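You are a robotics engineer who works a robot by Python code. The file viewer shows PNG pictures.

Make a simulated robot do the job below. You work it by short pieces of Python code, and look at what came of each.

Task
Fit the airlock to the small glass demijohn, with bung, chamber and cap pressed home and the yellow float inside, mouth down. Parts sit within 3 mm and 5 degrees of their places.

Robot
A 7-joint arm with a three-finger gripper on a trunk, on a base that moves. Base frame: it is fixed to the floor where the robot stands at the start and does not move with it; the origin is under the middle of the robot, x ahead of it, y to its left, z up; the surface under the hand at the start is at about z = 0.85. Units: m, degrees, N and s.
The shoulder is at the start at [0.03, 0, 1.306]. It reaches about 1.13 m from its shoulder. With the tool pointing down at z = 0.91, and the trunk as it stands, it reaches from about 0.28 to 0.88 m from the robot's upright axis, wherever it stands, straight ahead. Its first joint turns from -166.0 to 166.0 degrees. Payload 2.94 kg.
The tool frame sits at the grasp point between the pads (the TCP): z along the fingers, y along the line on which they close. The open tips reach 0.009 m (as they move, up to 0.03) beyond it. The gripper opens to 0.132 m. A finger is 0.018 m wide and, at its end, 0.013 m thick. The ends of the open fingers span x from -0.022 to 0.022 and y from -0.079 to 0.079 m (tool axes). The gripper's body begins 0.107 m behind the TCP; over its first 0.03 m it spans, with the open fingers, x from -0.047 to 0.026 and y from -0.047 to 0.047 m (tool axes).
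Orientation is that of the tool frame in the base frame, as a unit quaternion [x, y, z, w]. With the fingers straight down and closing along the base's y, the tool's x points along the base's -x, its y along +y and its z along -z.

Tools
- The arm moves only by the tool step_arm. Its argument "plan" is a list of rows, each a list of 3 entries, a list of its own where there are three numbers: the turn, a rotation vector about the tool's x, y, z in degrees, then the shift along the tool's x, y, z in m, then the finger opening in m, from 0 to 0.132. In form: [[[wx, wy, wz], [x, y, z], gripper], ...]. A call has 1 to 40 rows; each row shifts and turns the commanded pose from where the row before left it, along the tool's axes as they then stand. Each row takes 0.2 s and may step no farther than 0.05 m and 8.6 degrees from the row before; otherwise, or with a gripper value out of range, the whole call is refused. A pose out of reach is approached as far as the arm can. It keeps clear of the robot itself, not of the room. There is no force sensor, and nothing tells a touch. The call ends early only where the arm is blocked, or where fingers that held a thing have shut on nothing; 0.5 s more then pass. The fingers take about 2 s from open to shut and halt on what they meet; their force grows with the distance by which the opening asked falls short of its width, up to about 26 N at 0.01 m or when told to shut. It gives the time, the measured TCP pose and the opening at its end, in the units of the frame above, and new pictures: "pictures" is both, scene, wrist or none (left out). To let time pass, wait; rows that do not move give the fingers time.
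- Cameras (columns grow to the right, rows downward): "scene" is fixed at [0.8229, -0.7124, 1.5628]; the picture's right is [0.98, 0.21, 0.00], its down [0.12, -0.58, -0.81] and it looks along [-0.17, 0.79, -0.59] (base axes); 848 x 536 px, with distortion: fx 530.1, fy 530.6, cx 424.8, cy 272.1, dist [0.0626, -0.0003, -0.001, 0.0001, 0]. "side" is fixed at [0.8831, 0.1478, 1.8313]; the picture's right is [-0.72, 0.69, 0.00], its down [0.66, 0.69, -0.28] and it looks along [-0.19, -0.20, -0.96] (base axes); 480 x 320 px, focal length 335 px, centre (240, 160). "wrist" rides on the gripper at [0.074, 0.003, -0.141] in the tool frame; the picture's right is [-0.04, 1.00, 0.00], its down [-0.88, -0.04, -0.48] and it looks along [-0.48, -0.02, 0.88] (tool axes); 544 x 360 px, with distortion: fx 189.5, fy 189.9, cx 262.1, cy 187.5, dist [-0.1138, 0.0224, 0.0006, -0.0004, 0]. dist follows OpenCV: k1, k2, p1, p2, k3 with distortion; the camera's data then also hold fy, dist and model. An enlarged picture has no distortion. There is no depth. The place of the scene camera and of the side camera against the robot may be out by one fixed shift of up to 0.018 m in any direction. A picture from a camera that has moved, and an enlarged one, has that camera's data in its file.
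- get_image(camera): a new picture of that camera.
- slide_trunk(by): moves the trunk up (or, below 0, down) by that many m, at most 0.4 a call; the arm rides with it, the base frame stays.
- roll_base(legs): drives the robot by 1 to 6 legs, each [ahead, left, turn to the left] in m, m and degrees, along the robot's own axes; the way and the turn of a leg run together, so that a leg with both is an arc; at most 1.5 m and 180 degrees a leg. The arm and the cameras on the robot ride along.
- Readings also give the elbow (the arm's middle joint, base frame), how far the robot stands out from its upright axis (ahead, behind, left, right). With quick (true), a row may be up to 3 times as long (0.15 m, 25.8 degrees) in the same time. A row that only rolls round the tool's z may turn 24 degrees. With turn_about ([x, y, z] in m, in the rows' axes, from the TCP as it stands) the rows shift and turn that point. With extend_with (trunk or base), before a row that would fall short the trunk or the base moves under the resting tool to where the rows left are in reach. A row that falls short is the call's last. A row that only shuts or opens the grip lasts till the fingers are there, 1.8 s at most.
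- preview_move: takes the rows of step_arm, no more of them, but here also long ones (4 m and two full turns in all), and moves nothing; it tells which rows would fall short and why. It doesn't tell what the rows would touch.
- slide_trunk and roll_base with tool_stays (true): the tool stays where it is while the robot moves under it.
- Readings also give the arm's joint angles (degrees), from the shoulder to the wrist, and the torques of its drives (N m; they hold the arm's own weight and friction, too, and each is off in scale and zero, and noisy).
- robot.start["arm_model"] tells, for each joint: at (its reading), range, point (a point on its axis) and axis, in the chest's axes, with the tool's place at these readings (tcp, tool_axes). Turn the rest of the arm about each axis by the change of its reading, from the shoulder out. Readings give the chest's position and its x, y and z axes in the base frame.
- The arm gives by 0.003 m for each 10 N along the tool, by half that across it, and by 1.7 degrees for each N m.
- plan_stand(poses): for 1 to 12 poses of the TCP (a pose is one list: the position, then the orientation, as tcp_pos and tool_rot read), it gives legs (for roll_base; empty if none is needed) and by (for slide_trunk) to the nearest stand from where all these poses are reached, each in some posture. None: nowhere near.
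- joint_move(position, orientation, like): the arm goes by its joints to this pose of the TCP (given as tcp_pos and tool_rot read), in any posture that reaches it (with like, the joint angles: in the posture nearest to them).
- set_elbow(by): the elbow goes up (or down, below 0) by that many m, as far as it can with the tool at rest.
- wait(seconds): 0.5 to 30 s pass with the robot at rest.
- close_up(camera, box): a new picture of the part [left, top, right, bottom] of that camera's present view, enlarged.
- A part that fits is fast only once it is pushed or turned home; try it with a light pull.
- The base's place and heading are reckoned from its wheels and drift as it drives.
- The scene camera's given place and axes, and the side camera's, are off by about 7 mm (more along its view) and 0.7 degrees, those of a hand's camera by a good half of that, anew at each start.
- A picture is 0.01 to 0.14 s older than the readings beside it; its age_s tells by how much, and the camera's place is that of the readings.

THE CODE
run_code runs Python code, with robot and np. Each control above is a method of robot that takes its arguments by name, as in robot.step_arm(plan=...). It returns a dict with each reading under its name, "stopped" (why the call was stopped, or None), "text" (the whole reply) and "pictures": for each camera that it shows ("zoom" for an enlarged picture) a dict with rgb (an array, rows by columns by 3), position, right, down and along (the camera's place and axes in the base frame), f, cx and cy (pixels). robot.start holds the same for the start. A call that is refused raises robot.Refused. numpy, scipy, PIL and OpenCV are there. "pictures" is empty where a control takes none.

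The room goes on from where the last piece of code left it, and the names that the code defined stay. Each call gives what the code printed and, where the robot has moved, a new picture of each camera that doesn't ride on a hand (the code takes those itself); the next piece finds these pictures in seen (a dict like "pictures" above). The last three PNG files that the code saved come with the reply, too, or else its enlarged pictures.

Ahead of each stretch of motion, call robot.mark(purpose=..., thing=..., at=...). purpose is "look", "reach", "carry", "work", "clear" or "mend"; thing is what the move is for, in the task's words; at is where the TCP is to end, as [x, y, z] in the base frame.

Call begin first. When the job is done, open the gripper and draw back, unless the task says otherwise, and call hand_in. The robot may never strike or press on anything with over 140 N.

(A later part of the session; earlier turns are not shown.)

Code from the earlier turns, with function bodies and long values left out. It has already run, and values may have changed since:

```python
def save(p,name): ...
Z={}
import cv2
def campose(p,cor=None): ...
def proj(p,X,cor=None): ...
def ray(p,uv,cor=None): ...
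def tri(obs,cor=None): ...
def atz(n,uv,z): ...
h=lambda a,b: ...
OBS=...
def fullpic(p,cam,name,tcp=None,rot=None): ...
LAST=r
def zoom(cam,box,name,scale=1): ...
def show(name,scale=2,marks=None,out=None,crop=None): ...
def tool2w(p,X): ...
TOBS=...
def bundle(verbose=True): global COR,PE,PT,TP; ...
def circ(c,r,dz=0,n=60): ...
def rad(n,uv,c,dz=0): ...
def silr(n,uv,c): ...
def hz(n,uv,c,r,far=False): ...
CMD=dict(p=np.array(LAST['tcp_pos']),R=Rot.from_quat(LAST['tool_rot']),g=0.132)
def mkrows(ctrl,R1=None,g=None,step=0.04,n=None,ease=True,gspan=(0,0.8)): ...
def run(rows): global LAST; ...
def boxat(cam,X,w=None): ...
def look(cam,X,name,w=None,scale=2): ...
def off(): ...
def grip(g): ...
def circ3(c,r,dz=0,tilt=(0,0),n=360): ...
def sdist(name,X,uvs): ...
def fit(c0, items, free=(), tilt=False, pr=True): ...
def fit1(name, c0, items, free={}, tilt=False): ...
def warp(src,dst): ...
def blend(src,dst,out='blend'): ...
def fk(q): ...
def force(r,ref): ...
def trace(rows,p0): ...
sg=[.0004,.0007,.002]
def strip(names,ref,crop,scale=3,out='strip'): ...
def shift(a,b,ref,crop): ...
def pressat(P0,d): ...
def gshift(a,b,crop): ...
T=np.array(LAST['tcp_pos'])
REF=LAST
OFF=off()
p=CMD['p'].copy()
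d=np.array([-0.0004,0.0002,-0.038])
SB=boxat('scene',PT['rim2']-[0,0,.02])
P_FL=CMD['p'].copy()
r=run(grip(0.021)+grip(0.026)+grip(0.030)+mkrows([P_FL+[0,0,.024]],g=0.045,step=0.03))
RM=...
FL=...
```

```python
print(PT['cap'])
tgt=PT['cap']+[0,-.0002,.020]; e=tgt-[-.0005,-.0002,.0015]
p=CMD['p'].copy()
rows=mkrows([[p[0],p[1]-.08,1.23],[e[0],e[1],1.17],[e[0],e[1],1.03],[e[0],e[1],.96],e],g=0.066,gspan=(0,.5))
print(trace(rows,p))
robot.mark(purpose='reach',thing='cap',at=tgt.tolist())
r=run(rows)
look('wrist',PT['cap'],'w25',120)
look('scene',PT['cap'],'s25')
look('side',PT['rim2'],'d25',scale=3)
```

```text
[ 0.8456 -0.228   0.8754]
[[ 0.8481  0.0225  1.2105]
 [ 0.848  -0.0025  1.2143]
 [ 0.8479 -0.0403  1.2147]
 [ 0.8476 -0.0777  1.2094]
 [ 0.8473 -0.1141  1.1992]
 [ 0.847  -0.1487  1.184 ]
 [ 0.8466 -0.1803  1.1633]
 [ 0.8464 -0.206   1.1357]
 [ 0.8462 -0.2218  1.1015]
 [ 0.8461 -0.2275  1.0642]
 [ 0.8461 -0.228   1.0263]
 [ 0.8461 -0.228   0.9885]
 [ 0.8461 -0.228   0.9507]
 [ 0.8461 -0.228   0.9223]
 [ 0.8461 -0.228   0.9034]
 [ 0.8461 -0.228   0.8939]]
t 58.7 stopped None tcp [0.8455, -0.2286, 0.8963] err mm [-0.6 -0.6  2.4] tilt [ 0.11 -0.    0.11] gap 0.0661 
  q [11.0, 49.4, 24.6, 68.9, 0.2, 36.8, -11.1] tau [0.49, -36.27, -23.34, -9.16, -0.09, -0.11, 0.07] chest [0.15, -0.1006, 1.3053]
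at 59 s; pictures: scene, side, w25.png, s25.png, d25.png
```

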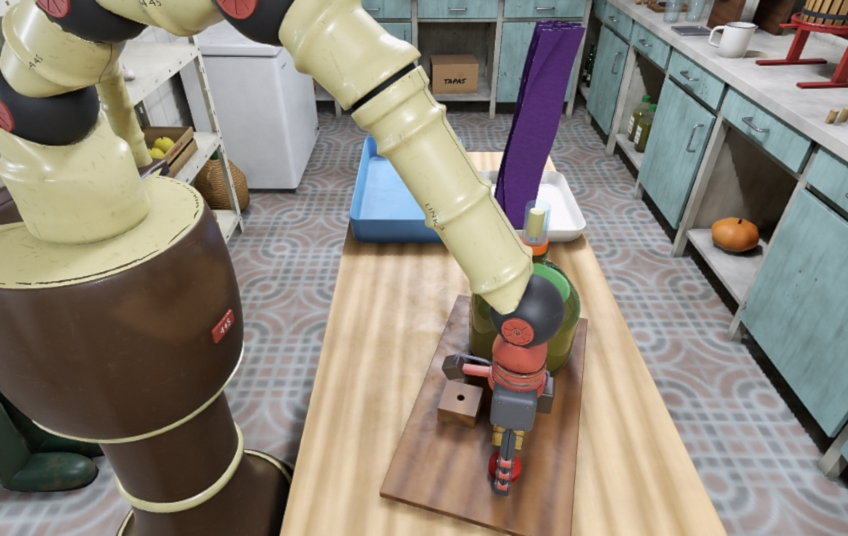

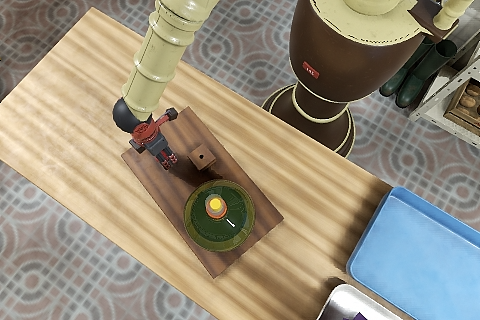

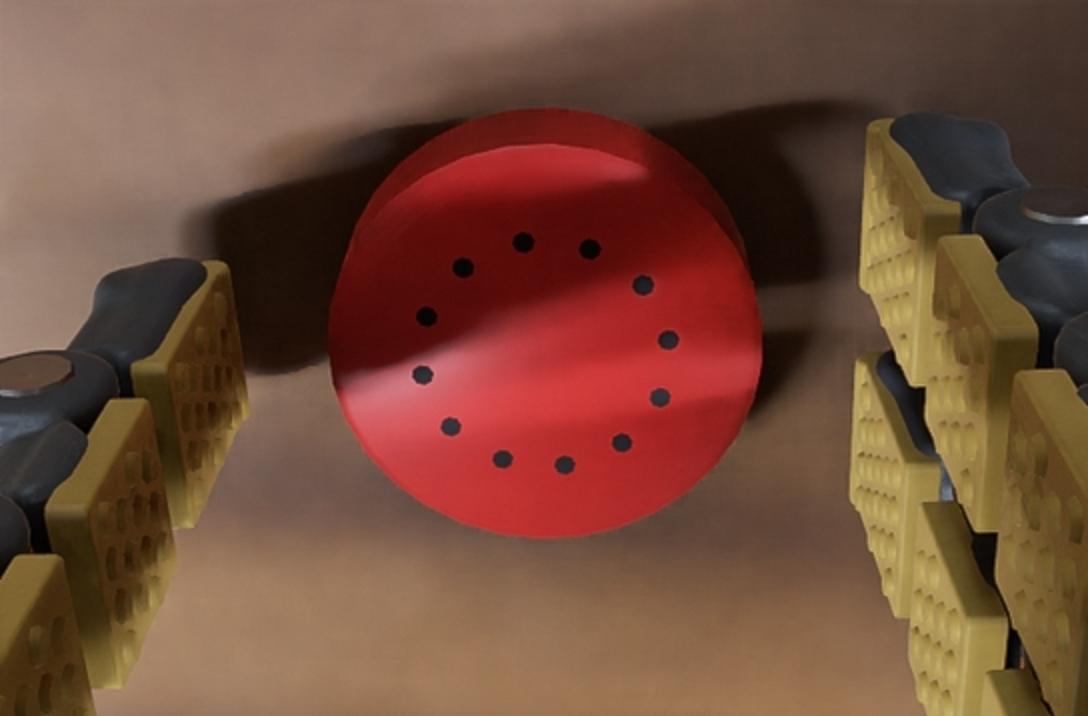

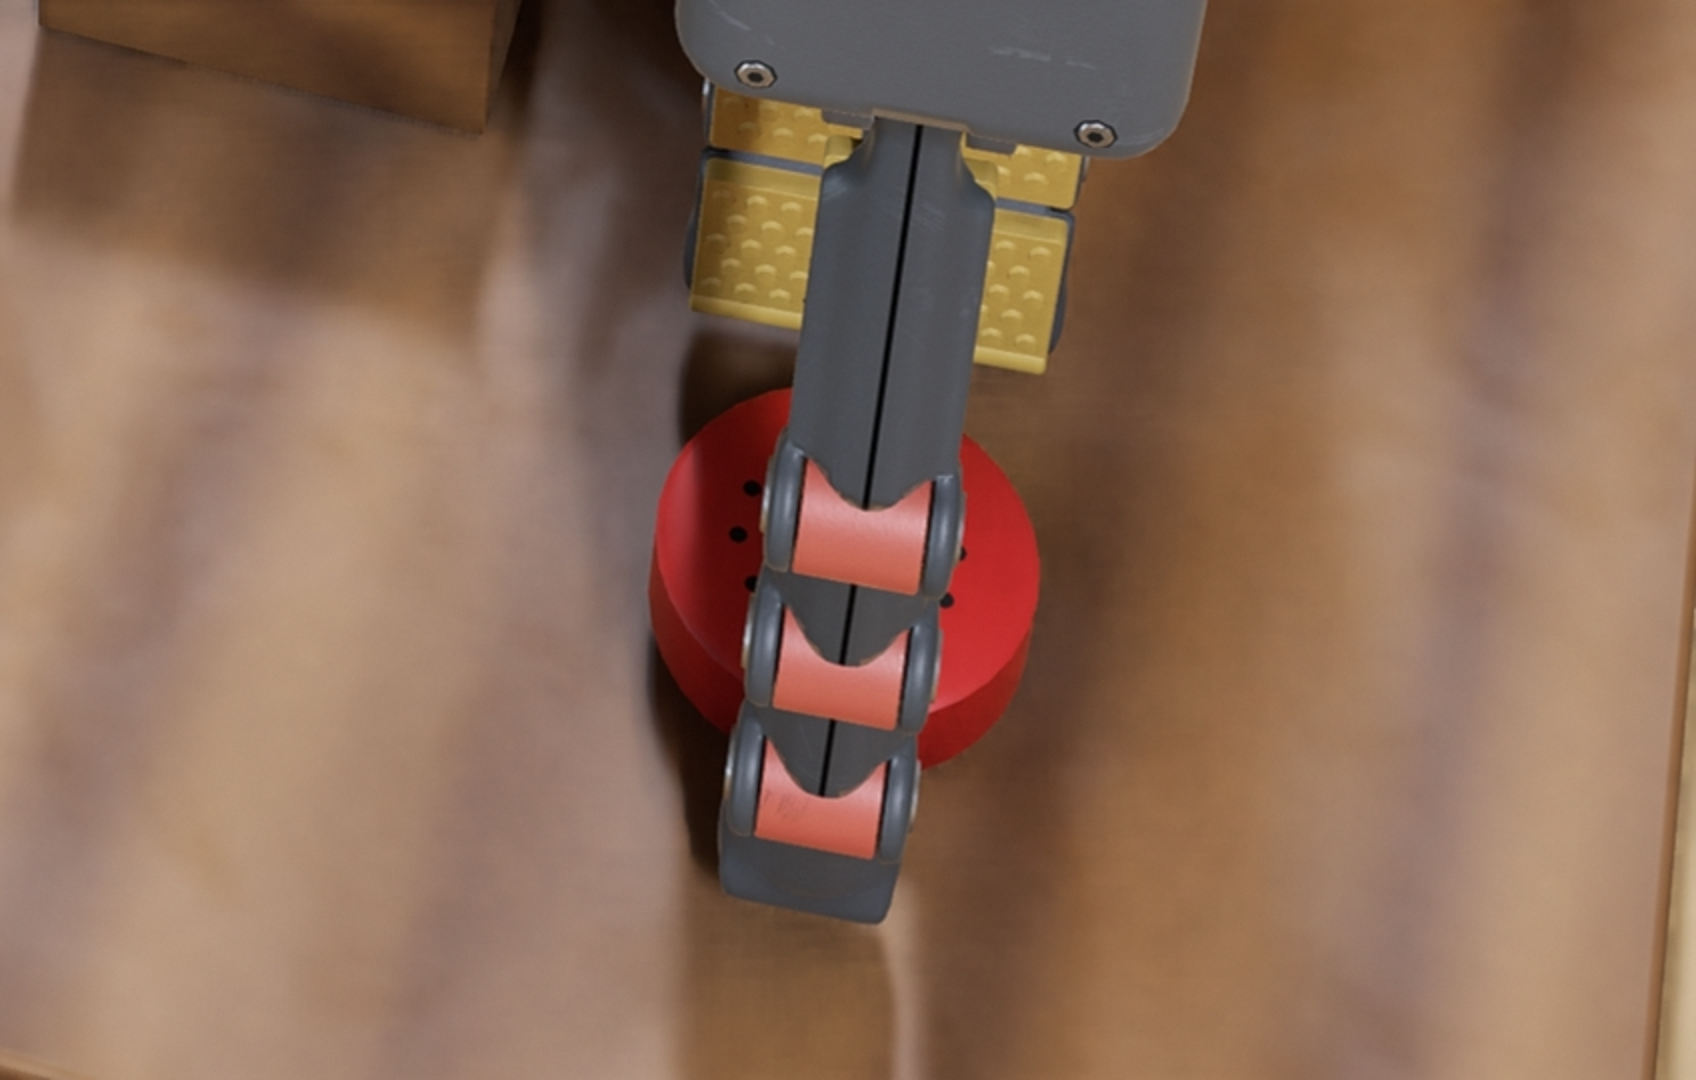

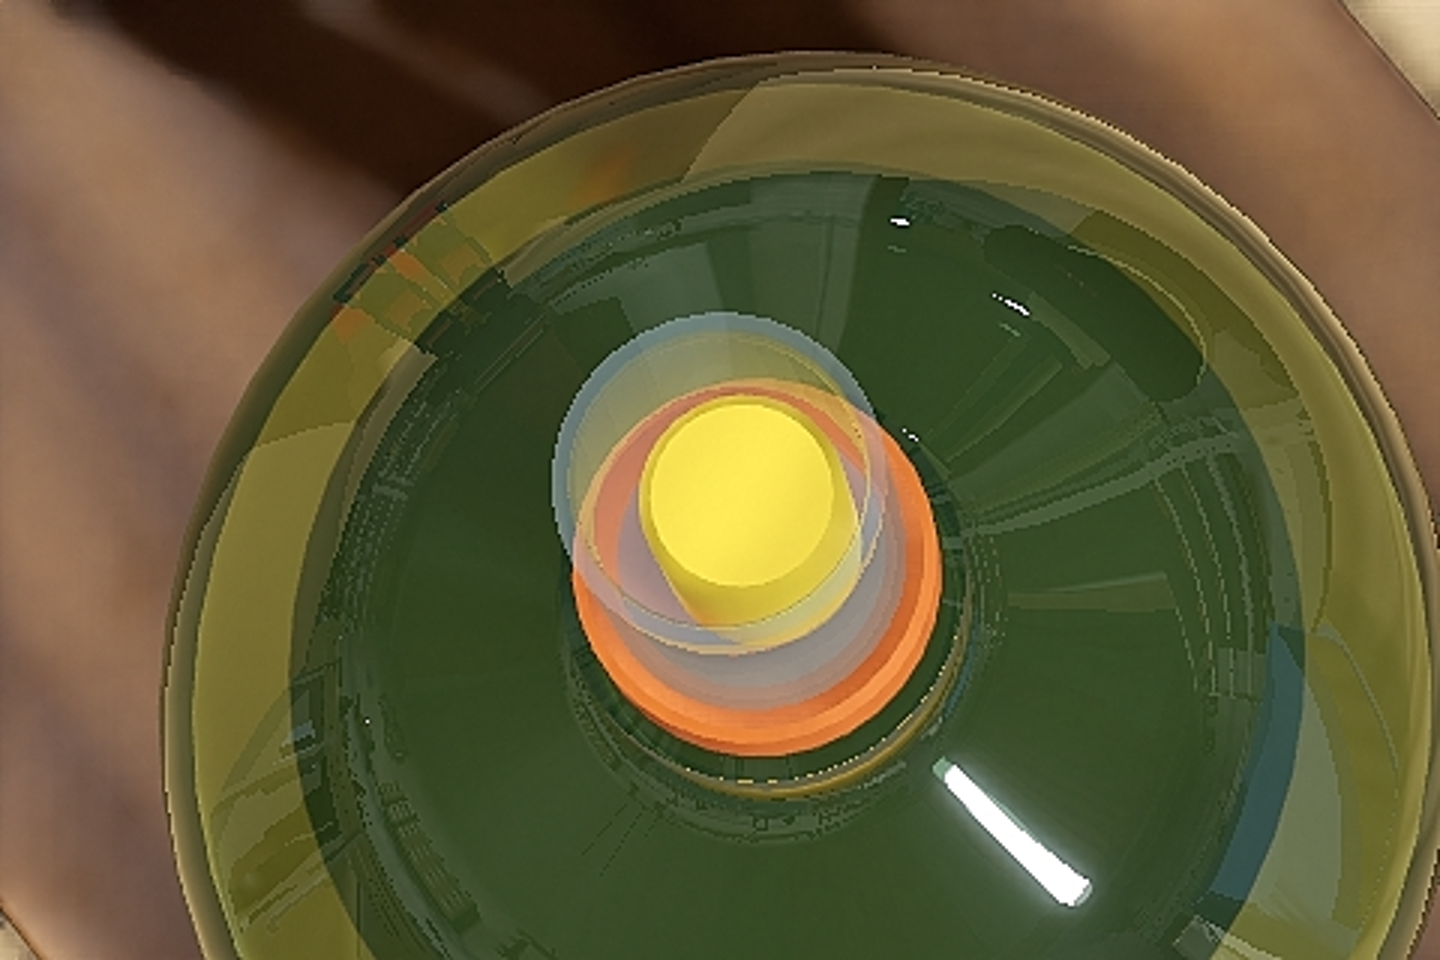

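```python
print('float off axis',(atz('d25',(742/3,495/3),1.143)-atz('d25',(720/3,478/3),1.1532))*1e3)
OBS['cap'].append(('w25',h(545.5,358)))
TOBS.update({'k1':([.022,.033,.0262],sg,[('w25',h(867,123)),('s25',h(691,309))]),'k2':([.004,.033,.0262],sg,[('w25',h(859,286))]),'k3':([-.004,.033,.0262],sg,[('w25',h(857,355))]),'k4':([-.022,.033,.0262],sg,[('w25',h(850,499)),('s25',h(1044,373))]),'z1':([.009,-.033,.0262],sg,[('w25',h(227,263))]),'z2':([-.009,-.033,.0262],sg,[('w25',h(250,416))])})
bundle(False)
T=np.array(LAST['tcp_pos']); Tt=T+PE[tuple(T)][:3]
print(PT['cap'],'cap - tcp',(PT['cap']-Tt)*1e3,PE[tuple(T)][:3]*1e3)
```

```text
float off axis [ -1.0823   1.4763 -10.2   ]
[ 0.8456 -0.2281  0.8755] cap - tcp [  0.0273   0.5442 -20.852 ] [ 0.0867 -0.0505  0.0686]
at 59 s; pictures: none, as the robot has not moved
```

```python
r=run(mkrows([CMD['p']+[0,.0002,-.0017]],g=0.056,n=1)+grip(0.03))
look('wrist',PT['cap'],'w26',120)
```

```text
t 59.8 stopped None tcp [0.8452, -0.2274, 0.8947] err mm [-0.9  0.4  2.5] tilt [0.11 0.11 0.11] gap 0.0445 
  q [10.9, 49.6, 24.6, 68.7, 0.2, 36.8, -11.0] tau [0.49, -35.45, -23.75, -9.54, -0.05, -0.01, 0.1] chest [0.1499, -0.1005, 1.3053]
at 60 s; pictures: scene, side, w26.png
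```

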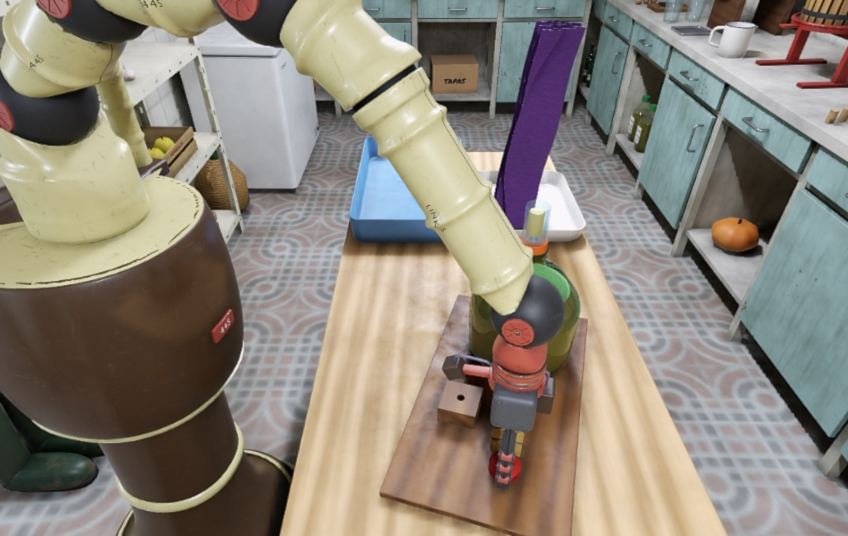

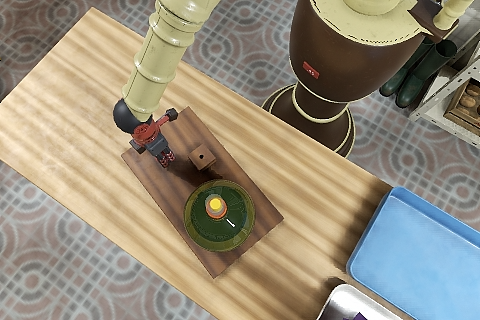

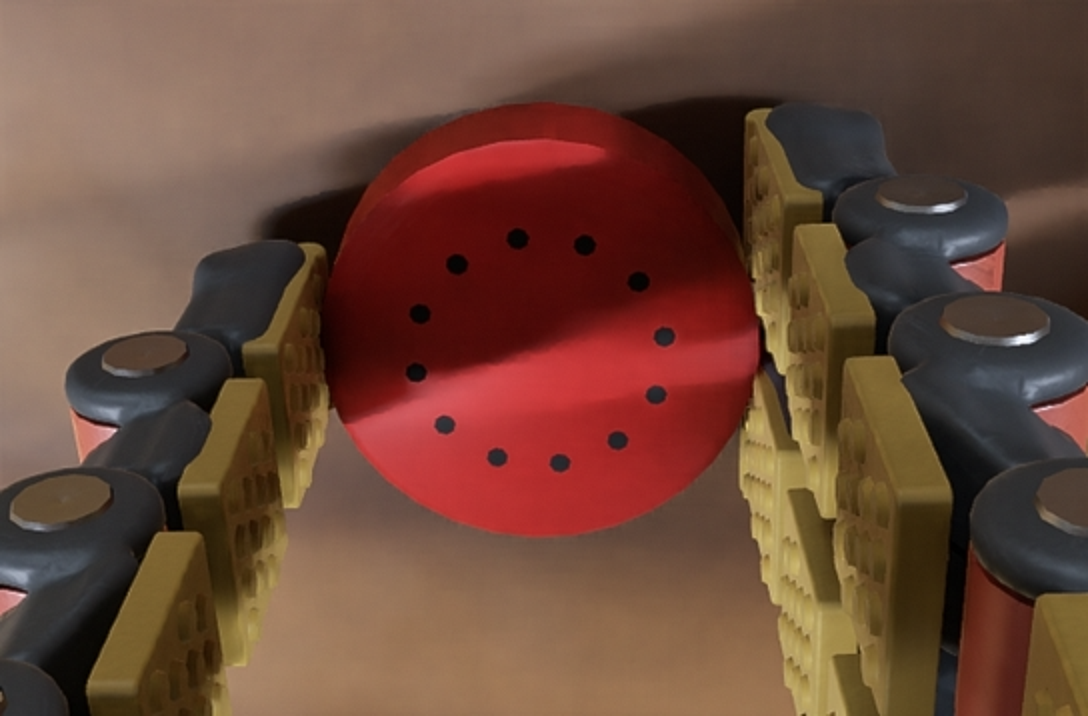

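```python
p=CMD['p'].copy()
tgt=np.array([0.8476,0.0331,1.2]); e=np.array([0.8484,0.0346,1.1975])
rows=mkrows([[p[0],p[1],1.05],[p[0],p[1]+.03,1.25],[e[0],e[1]-.005,1.275],e])
print(trace(rows,p))
robot.mark(purpose='carry',thing='cap',at=tgt.tolist())
r=run(rows)
look('wrist',PT['rim2']+[0,0,.0],'w27',120)
look('scene',PT['rim2']-[0,0,.01],'s27')
```

```text
[[ 0.8461 -0.2277  0.905 ]
 [ 0.8461 -0.2274  0.9307]
 [ 0.8461 -0.2263  0.9691]
 [ 0.8461 -0.2238  1.0074]
 [ 0.8462 -0.2197  1.0457]
 [ 0.8462 -0.2131  1.0835]
 [ 0.8463 -0.2029  1.1206]
 [ 0.8464 -0.1879  1.1559]
 [ 0.8465 -0.1665  1.1878]
 [ 0.8468 -0.1387  1.2142]
 [ 0.8471 -0.1059  1.234 ]
 [ 0.8474 -0.0698  1.2472]
 [ 0.8478 -0.0318  1.252 ]
 [ 0.8481  0.0055  1.244 ]
 [ 0.8483  0.0265  1.2249]
 [ 0.8484  0.0334  1.207 ]
 [ 0.8484  0.0346  1.1975]]
t 64.4 stopped None tcp [0.8478, 0.0327, 1.1978] err mm [-0.6 -1.9  0.3] tilt [ 0.   -0.    0.11] gap 0.0445 
  q [-10.9, 29.2, 16.1, 72.7, 0.1, 61.7, 11.0] tau [0.78, -31.48, -24.84, -13.07, 0.06, 0.04, 0.06] chest [0.1491, -0.0964, 1.306]
at 64 s; pictures: scene, side, w27.png, s27.png
```

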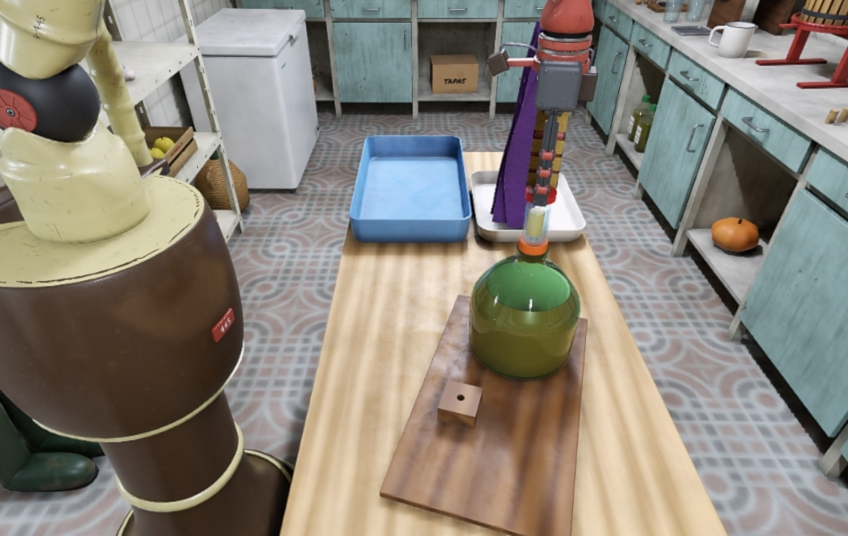

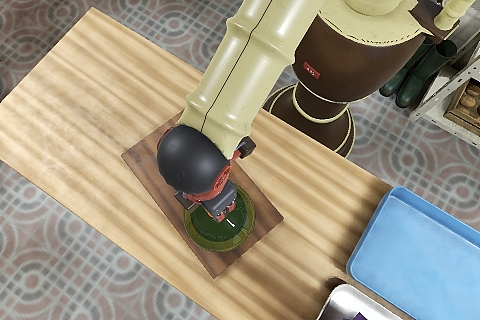

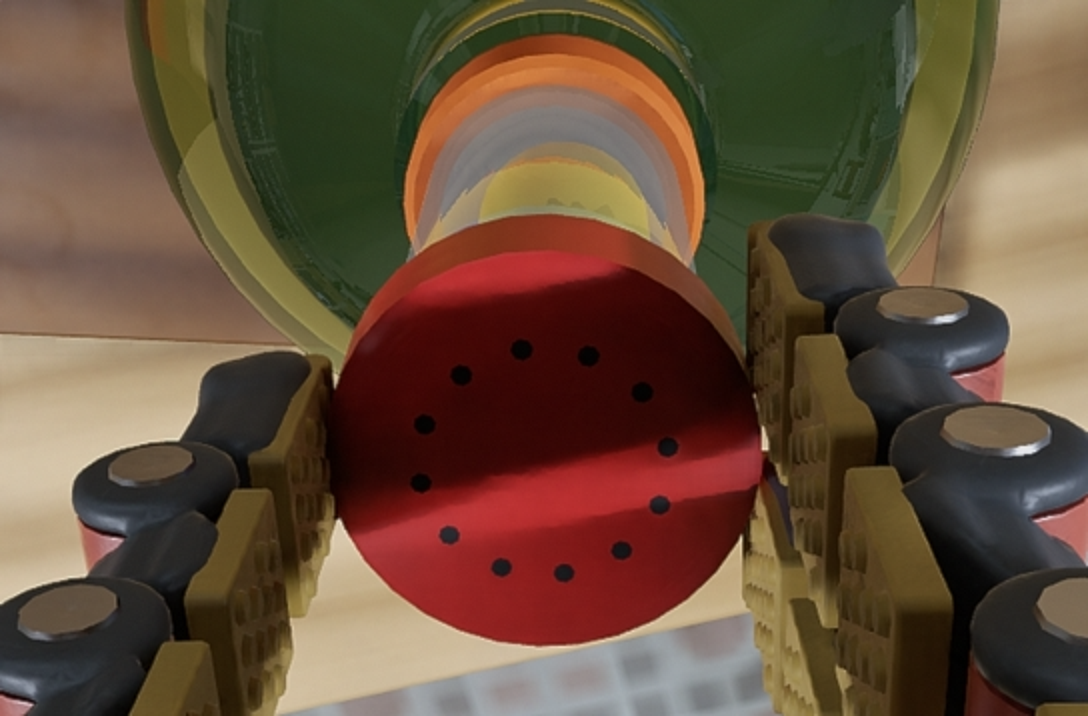

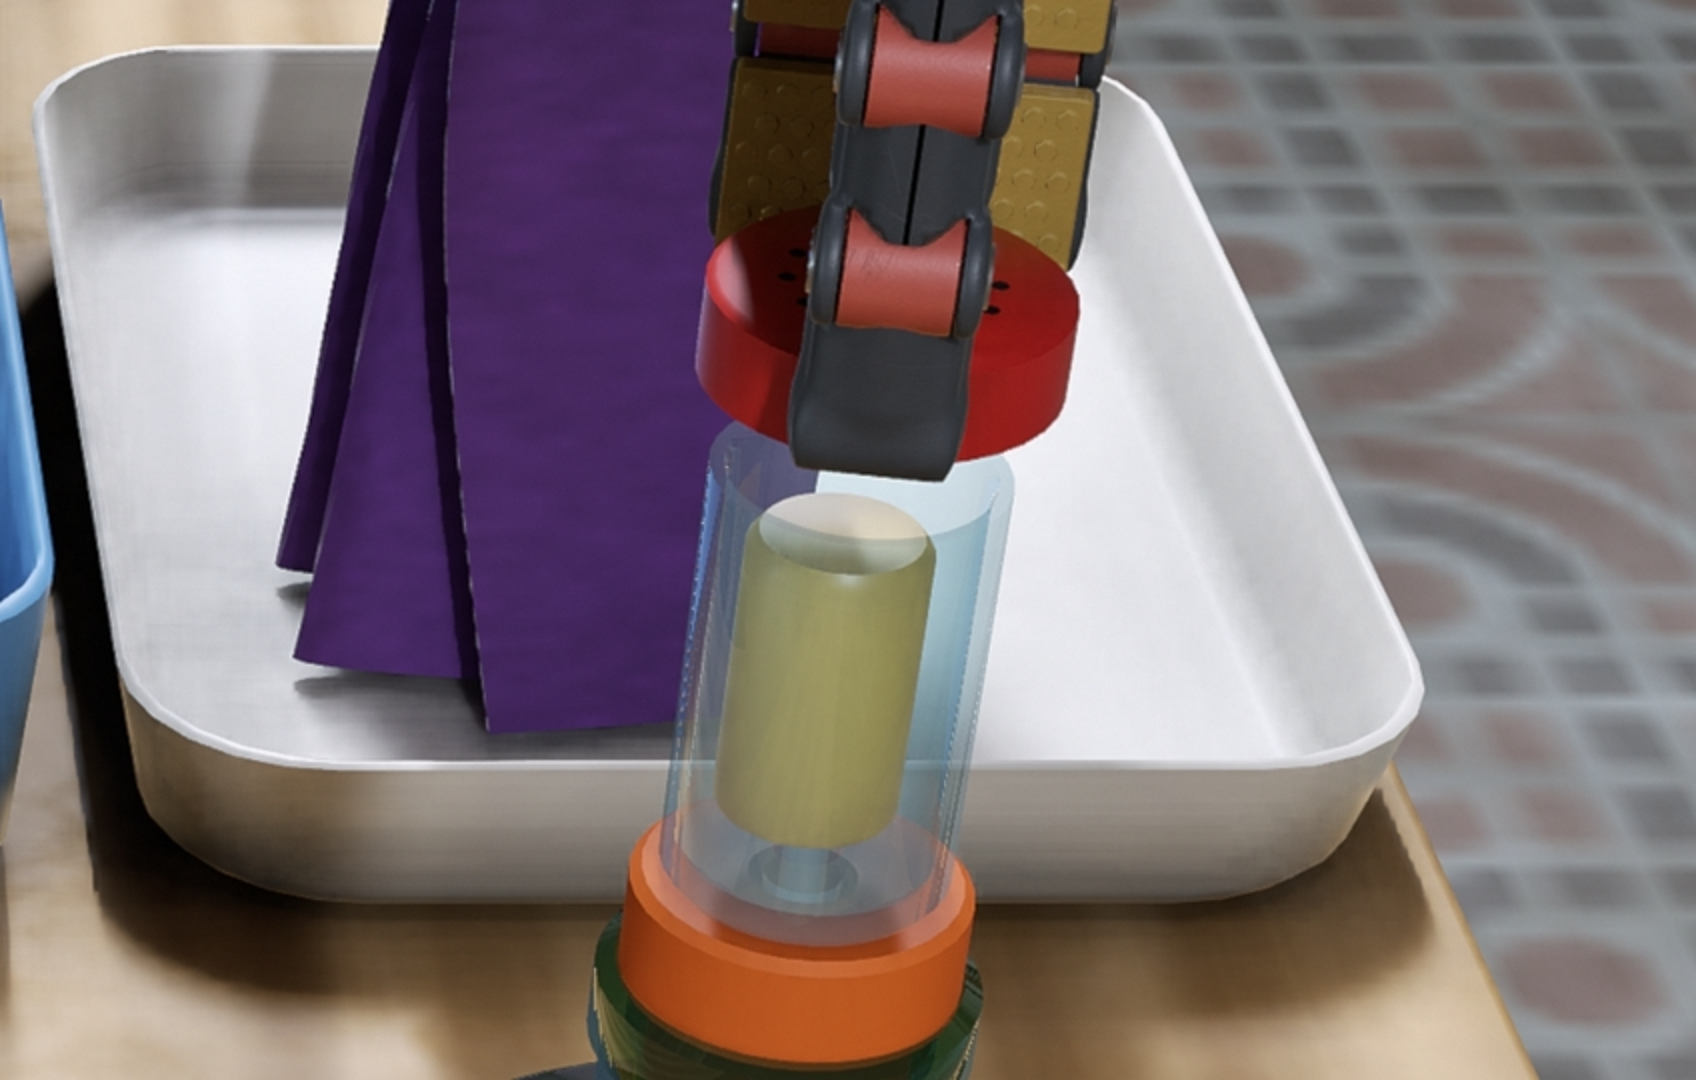

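```python
from scipy.ndimage import map_coordinates, gaussian_filter
def edges(name,c,cs,boxes,w=3.5):
    P=proj(Z[name],np.vstack([circ3(c,r,dz) for r,dz in cs])); P=P[cv2.convexHull(P.astype(np.float32),returnPoints=False).ravel()]
    P=np.vstack([P,P[:1]]); s=np.r_[0,np.cumsum(np.linalg.norm(np.diff(P,axis=0),axis=1))]; u=np.arange(0,s[-1],4.)
    f=lambda u:np.c_[np.interp(u%s[-1],s,P[:,0]),np.interp(u%s[-1],s,P[:,1])]
    Q=f(u); t=f(u+1)-f(u-1); t/=np.linalg.norm(t,axis=1)[:,None]; N=np.c_[t[:,1],-t[:,0]]
    im=gaussian_filter(Z[name]['rgb'].astype(float),(.7,.7,0)); out=[]; k=np.arange(-w,w+.01,.1)
    for q,n in zip(Q,N):
        if not any(b[0]<=q[0]*2<=b[2] and b[1]<=q[1]*2<=b[3] for b in boxes): continue
        L=q+k[:,None]*n-.5
        g=np.linalg.norm([map_coordinates(im[...,ch],(L+.5*n).T[::-1],order=1)-map_coordinates(im[...,ch],(L-.5*n).T[::-1],order=1) for ch in range(3)],axis=0)
        i=g.argmax()
        if 0<i<len(k)-1: out.append((q+k[i]*n)*2)
    return out
def afit(c0,specs,free,tilt=False,w=3.5):
    c=np.array(c0); g=lambda v:free[v] if isinstance(v,str) else v
    for it in range(2):
        items=[(n,cs,edges(n,c,[(g(a),g(b)) for a,b in cs],bx,w)) for n,cs,bx in specs]
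        c=fit(c,items,free,tilt,pr=it==1)
    print([len(i[2]) for i in items]); return c
T=np.array(LAST['tcp_pos'])
CP,e=tri([('s27',h(894,281)),('w27',h(544,465.5))]); print(CP,e)
CP=afit(CP,[('s27',[('r',0),('r','h')],[(690,250,785,450),(975,280,1085,470)]),('w27',[('r2',0),('r2','h')],[(360,205,730,330),(345,530,740,650)])],dict(r=.0228,r2=.0228,h=-.0128))
BG=afit(PT['hole'],[('s27',[('r',-.0015),('r',-.016)],[(610,850,655,980),(950,880,980,1010)]),('w27',[('r2',-.0015),('r2',-.016)],[(395,25,715,235)])],dict(r=.0224,r2=.0224))
CHb=afit(PT['rim2'],[('s27',[('r',0),('r',-.06)],[(650,450,715,840),(945,480,1020,850)]),('w27',[('r2',0),('r2',-.06)],[(415,80,695,235)])],dict(r=.0187,r2=.0187))
print('bung-cap',(BG-CP)*1e3,'rim-cap',(CHb-CP)*1e3,'cap-tcp',(CP-T)*1e3)
mk=[(circ(CP,.0228,-.0128),(0,255,255)),(circ(CP,.0187,CHb[2]-CP[2]),(0,0,255)),(circ(CP,.0224,BG[2]-.0015-CP[2]),(0,0,255))]
show('w27',4,mk,crop=(150,0,400,240)); show('s27',3,mk,crop=(290,90,560,540))
```

```text
[0.8482 0.0337 1.1796] [np.float64(5.972419061724657e-05), np.float64(5.972419061739484e-05)]
c [0.8482 0.0337 1.1783] tilt [ 0. -0.] {'r': 22.75, 'r2': 22.62, 'h': -11.66} rms 0.37
[47, 116]
c [0.8479 0.0339 1.0933] tilt [ 0. -0.] {'r': 22.44, 'r2': 22.33} rms 0.42
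[33, 72]
c [0.8478 0.0339 1.1553] tilt [0. 0.] {'r': 18.84, 'r2': 18.92} rms 0.9
[96, 55]
bung-cap [ -0.2748   0.2142 -85.0109] rim-cap [ -0.3341   0.1412 -22.9726] cap-tcp [  0.3599   1.0138 -19.522 ]
at 64 s; pictures: w27.png, s27.png
```

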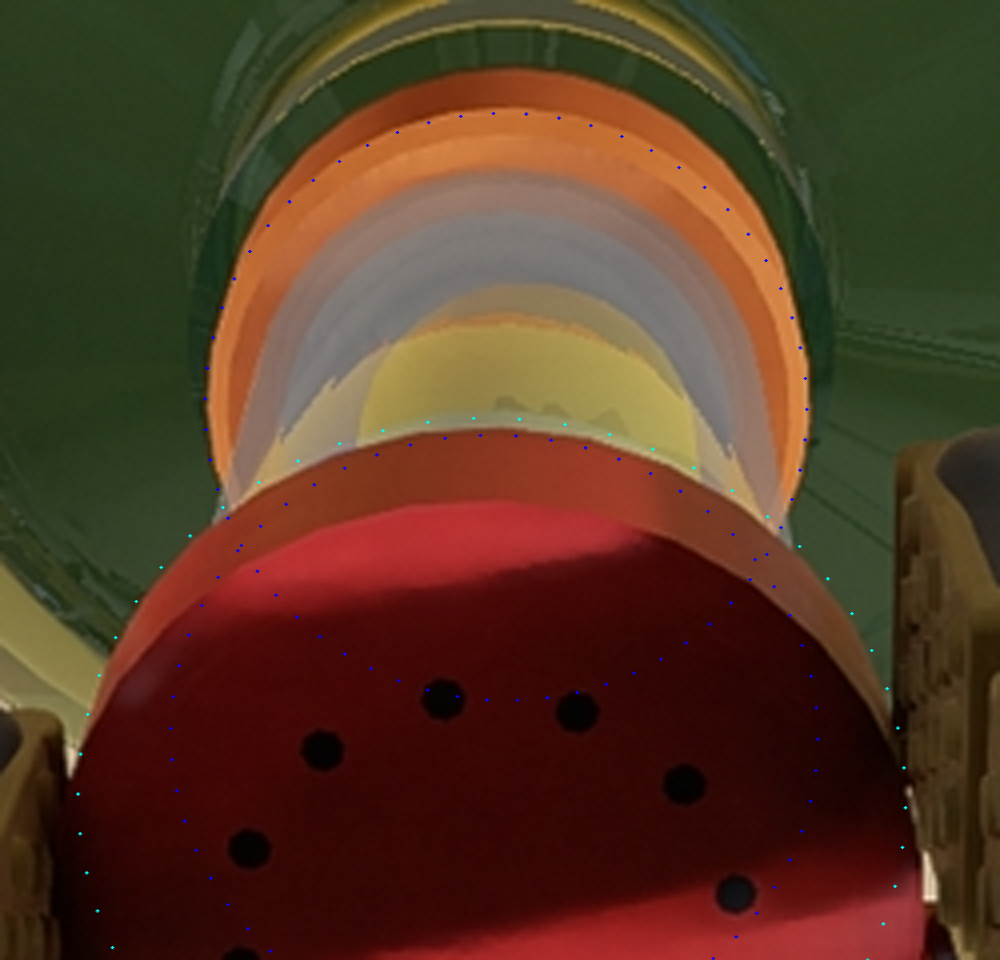

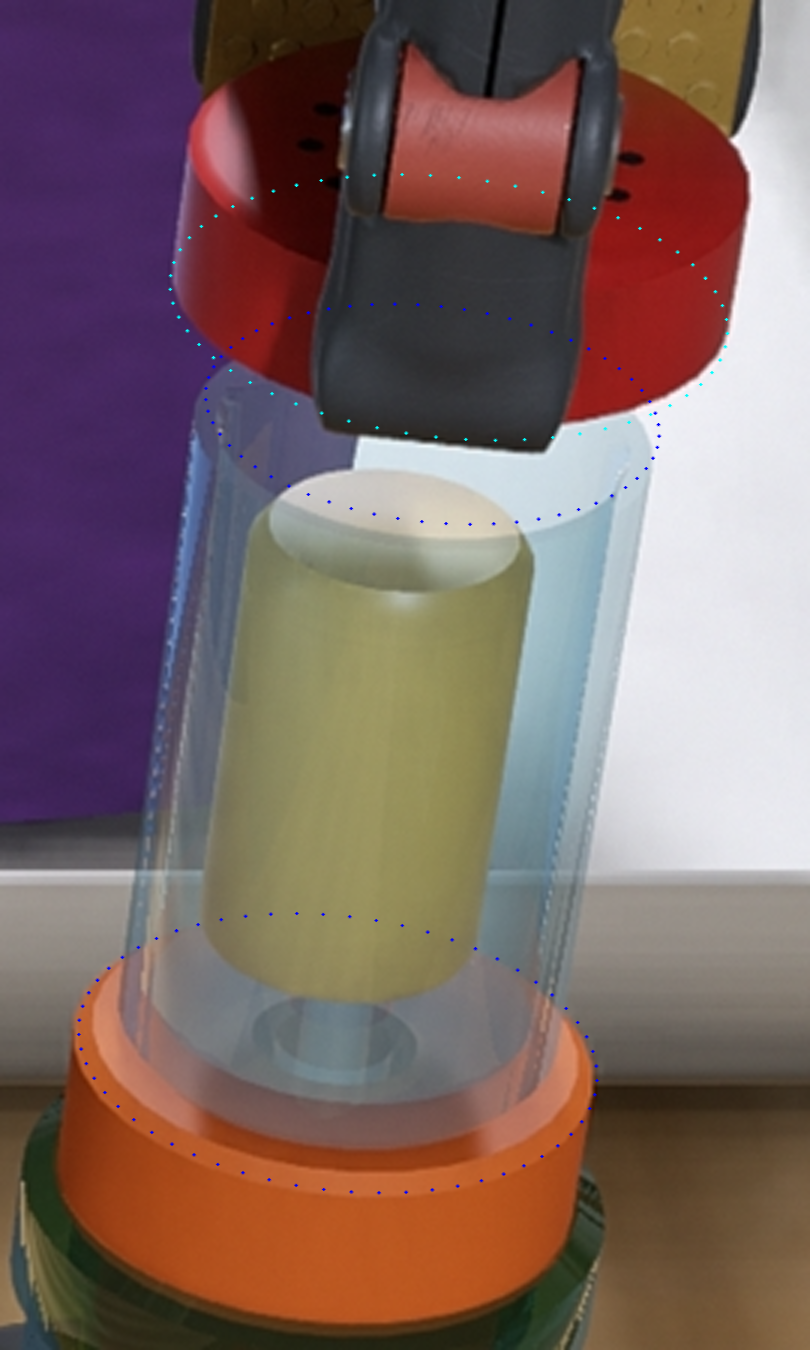

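```python
REF=LAST; OFF=off(); p=CMD['p'].copy(); P_HOV=p.copy()
d=np.array([-0.0003,0.0002,-0.0205])
robot.mark(purpose='carry',thing='cap',at=(T+d).tolist())
r=run(mkrows([p+d*[1,1,.3],p+d],step=0.006))
print(force(r,REF),(off()-OFF)*1e3)
zoom('scene',SB,'s28',2); WB=boxat('wrist',PT['rim2']-[0,0,.02],120); zoom('wrist',WB,'w28',2)
```

```text
t 65.9 stopped None tcp [0.8478, 0.0334, 1.18] err mm [-0.3 -1.4  3. ] tilt [0.   0.11 0.11] gap 0.0445 
  q [-11.0, 29.8, 17.0, 73.2, 0.1, 59.7, 11.0] tau [0.74, -33.15, -24.73, -12.58, 0.01, -0.12, 0.06] chest [0.1494, -0.0964, 1.306]
[ 0.2 -0.1  0.3] [0.3 0.5 2.7]
at 66 s; pictures: scene, side, s28.png, w28.png
```

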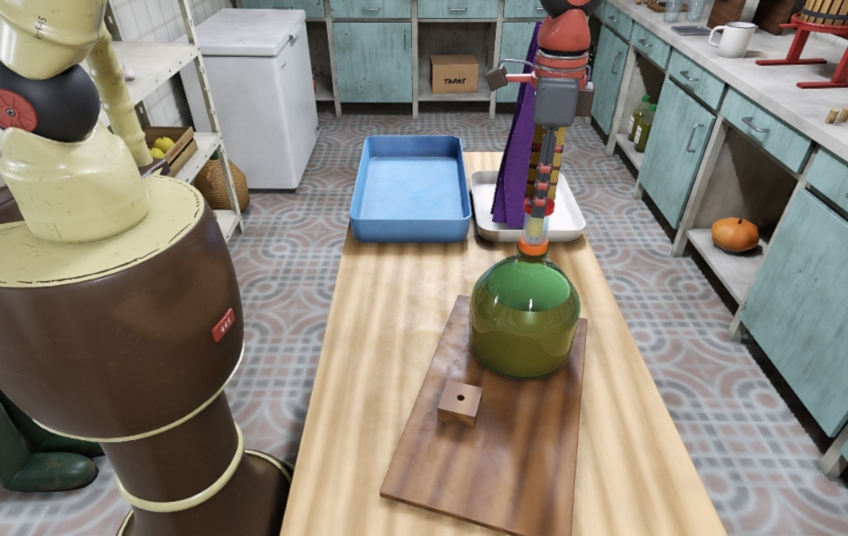

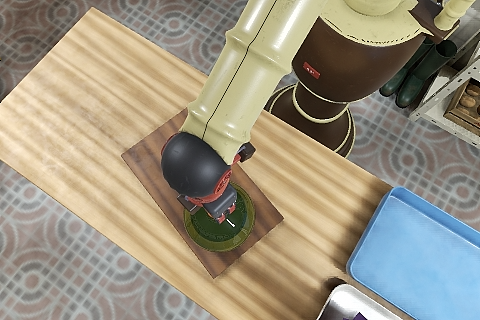

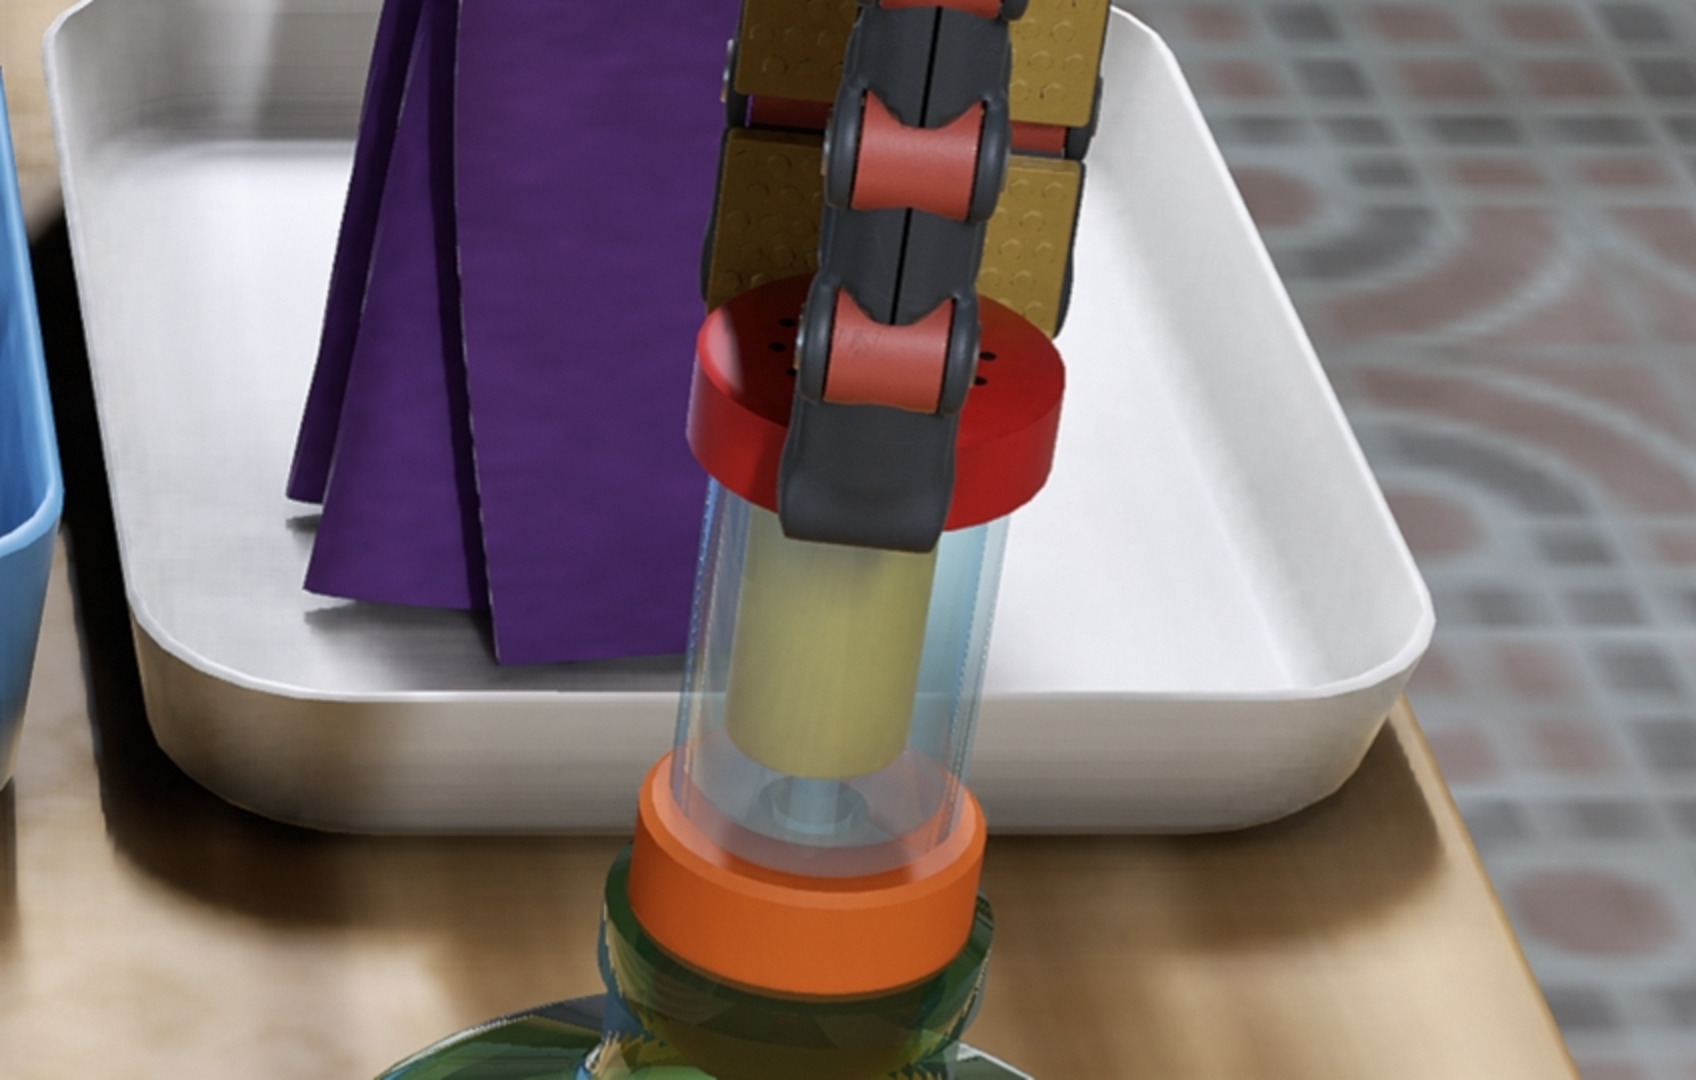

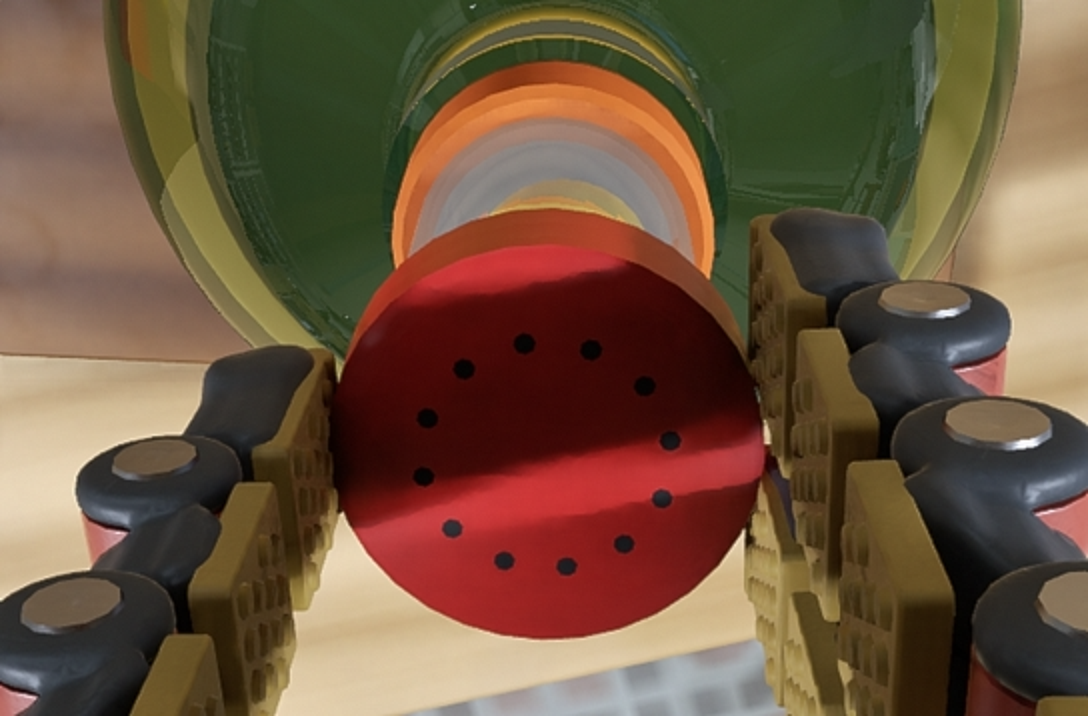

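```python
REF=LAST; OFF=off(); p=CMD['p'].copy(); P28=p.copy(); KX=0.17
P0=p+[0,0,-.0023]
robot.mark(purpose='work',thing='cap',at=[0.8478,0.0334,1.177])
r=run(mkrows([P0,pressat(P0,.002),pressat(P0,.008)],step=0.0025))
print(force(r,REF),(off()-OFF)*1e3)
zoom('scene',SB,'s29',2); zoom('wrist',WB,'w29',0); blend('w28','w29')
print('hand',gshift('s28','s29',(400,40,500,215)),'cap',gshift('s28','s29',(490,175,545,270)),'bung',gshift('s28','s29',(300,400,500,510)))
```

```text
t 67.5 stopped None tcp [0.8471, 0.0336, 1.176] err mm [ 0.3 -0.9  9.3] tilt [ 0.11 -0.34 -0.  ] gap 0.0445 
  q [-10.9, 30.1, 17.2, 73.1, 0.1, 59.2, 10.9] tau [0.95, -22.56, -16.45, -7.4, -0.1, -0.42, 0.02] chest [0.1473, -0.0969, 1.3051]
[  1.2  -0.1 -15.4] [0.6328 0.4584 6.3   ]
hand [-0.99 -3.56] cap [-0.72 -3.26] bung [0.02 0.08]
at 68 s; pictures: scene, side, s29.png, blend.png
```

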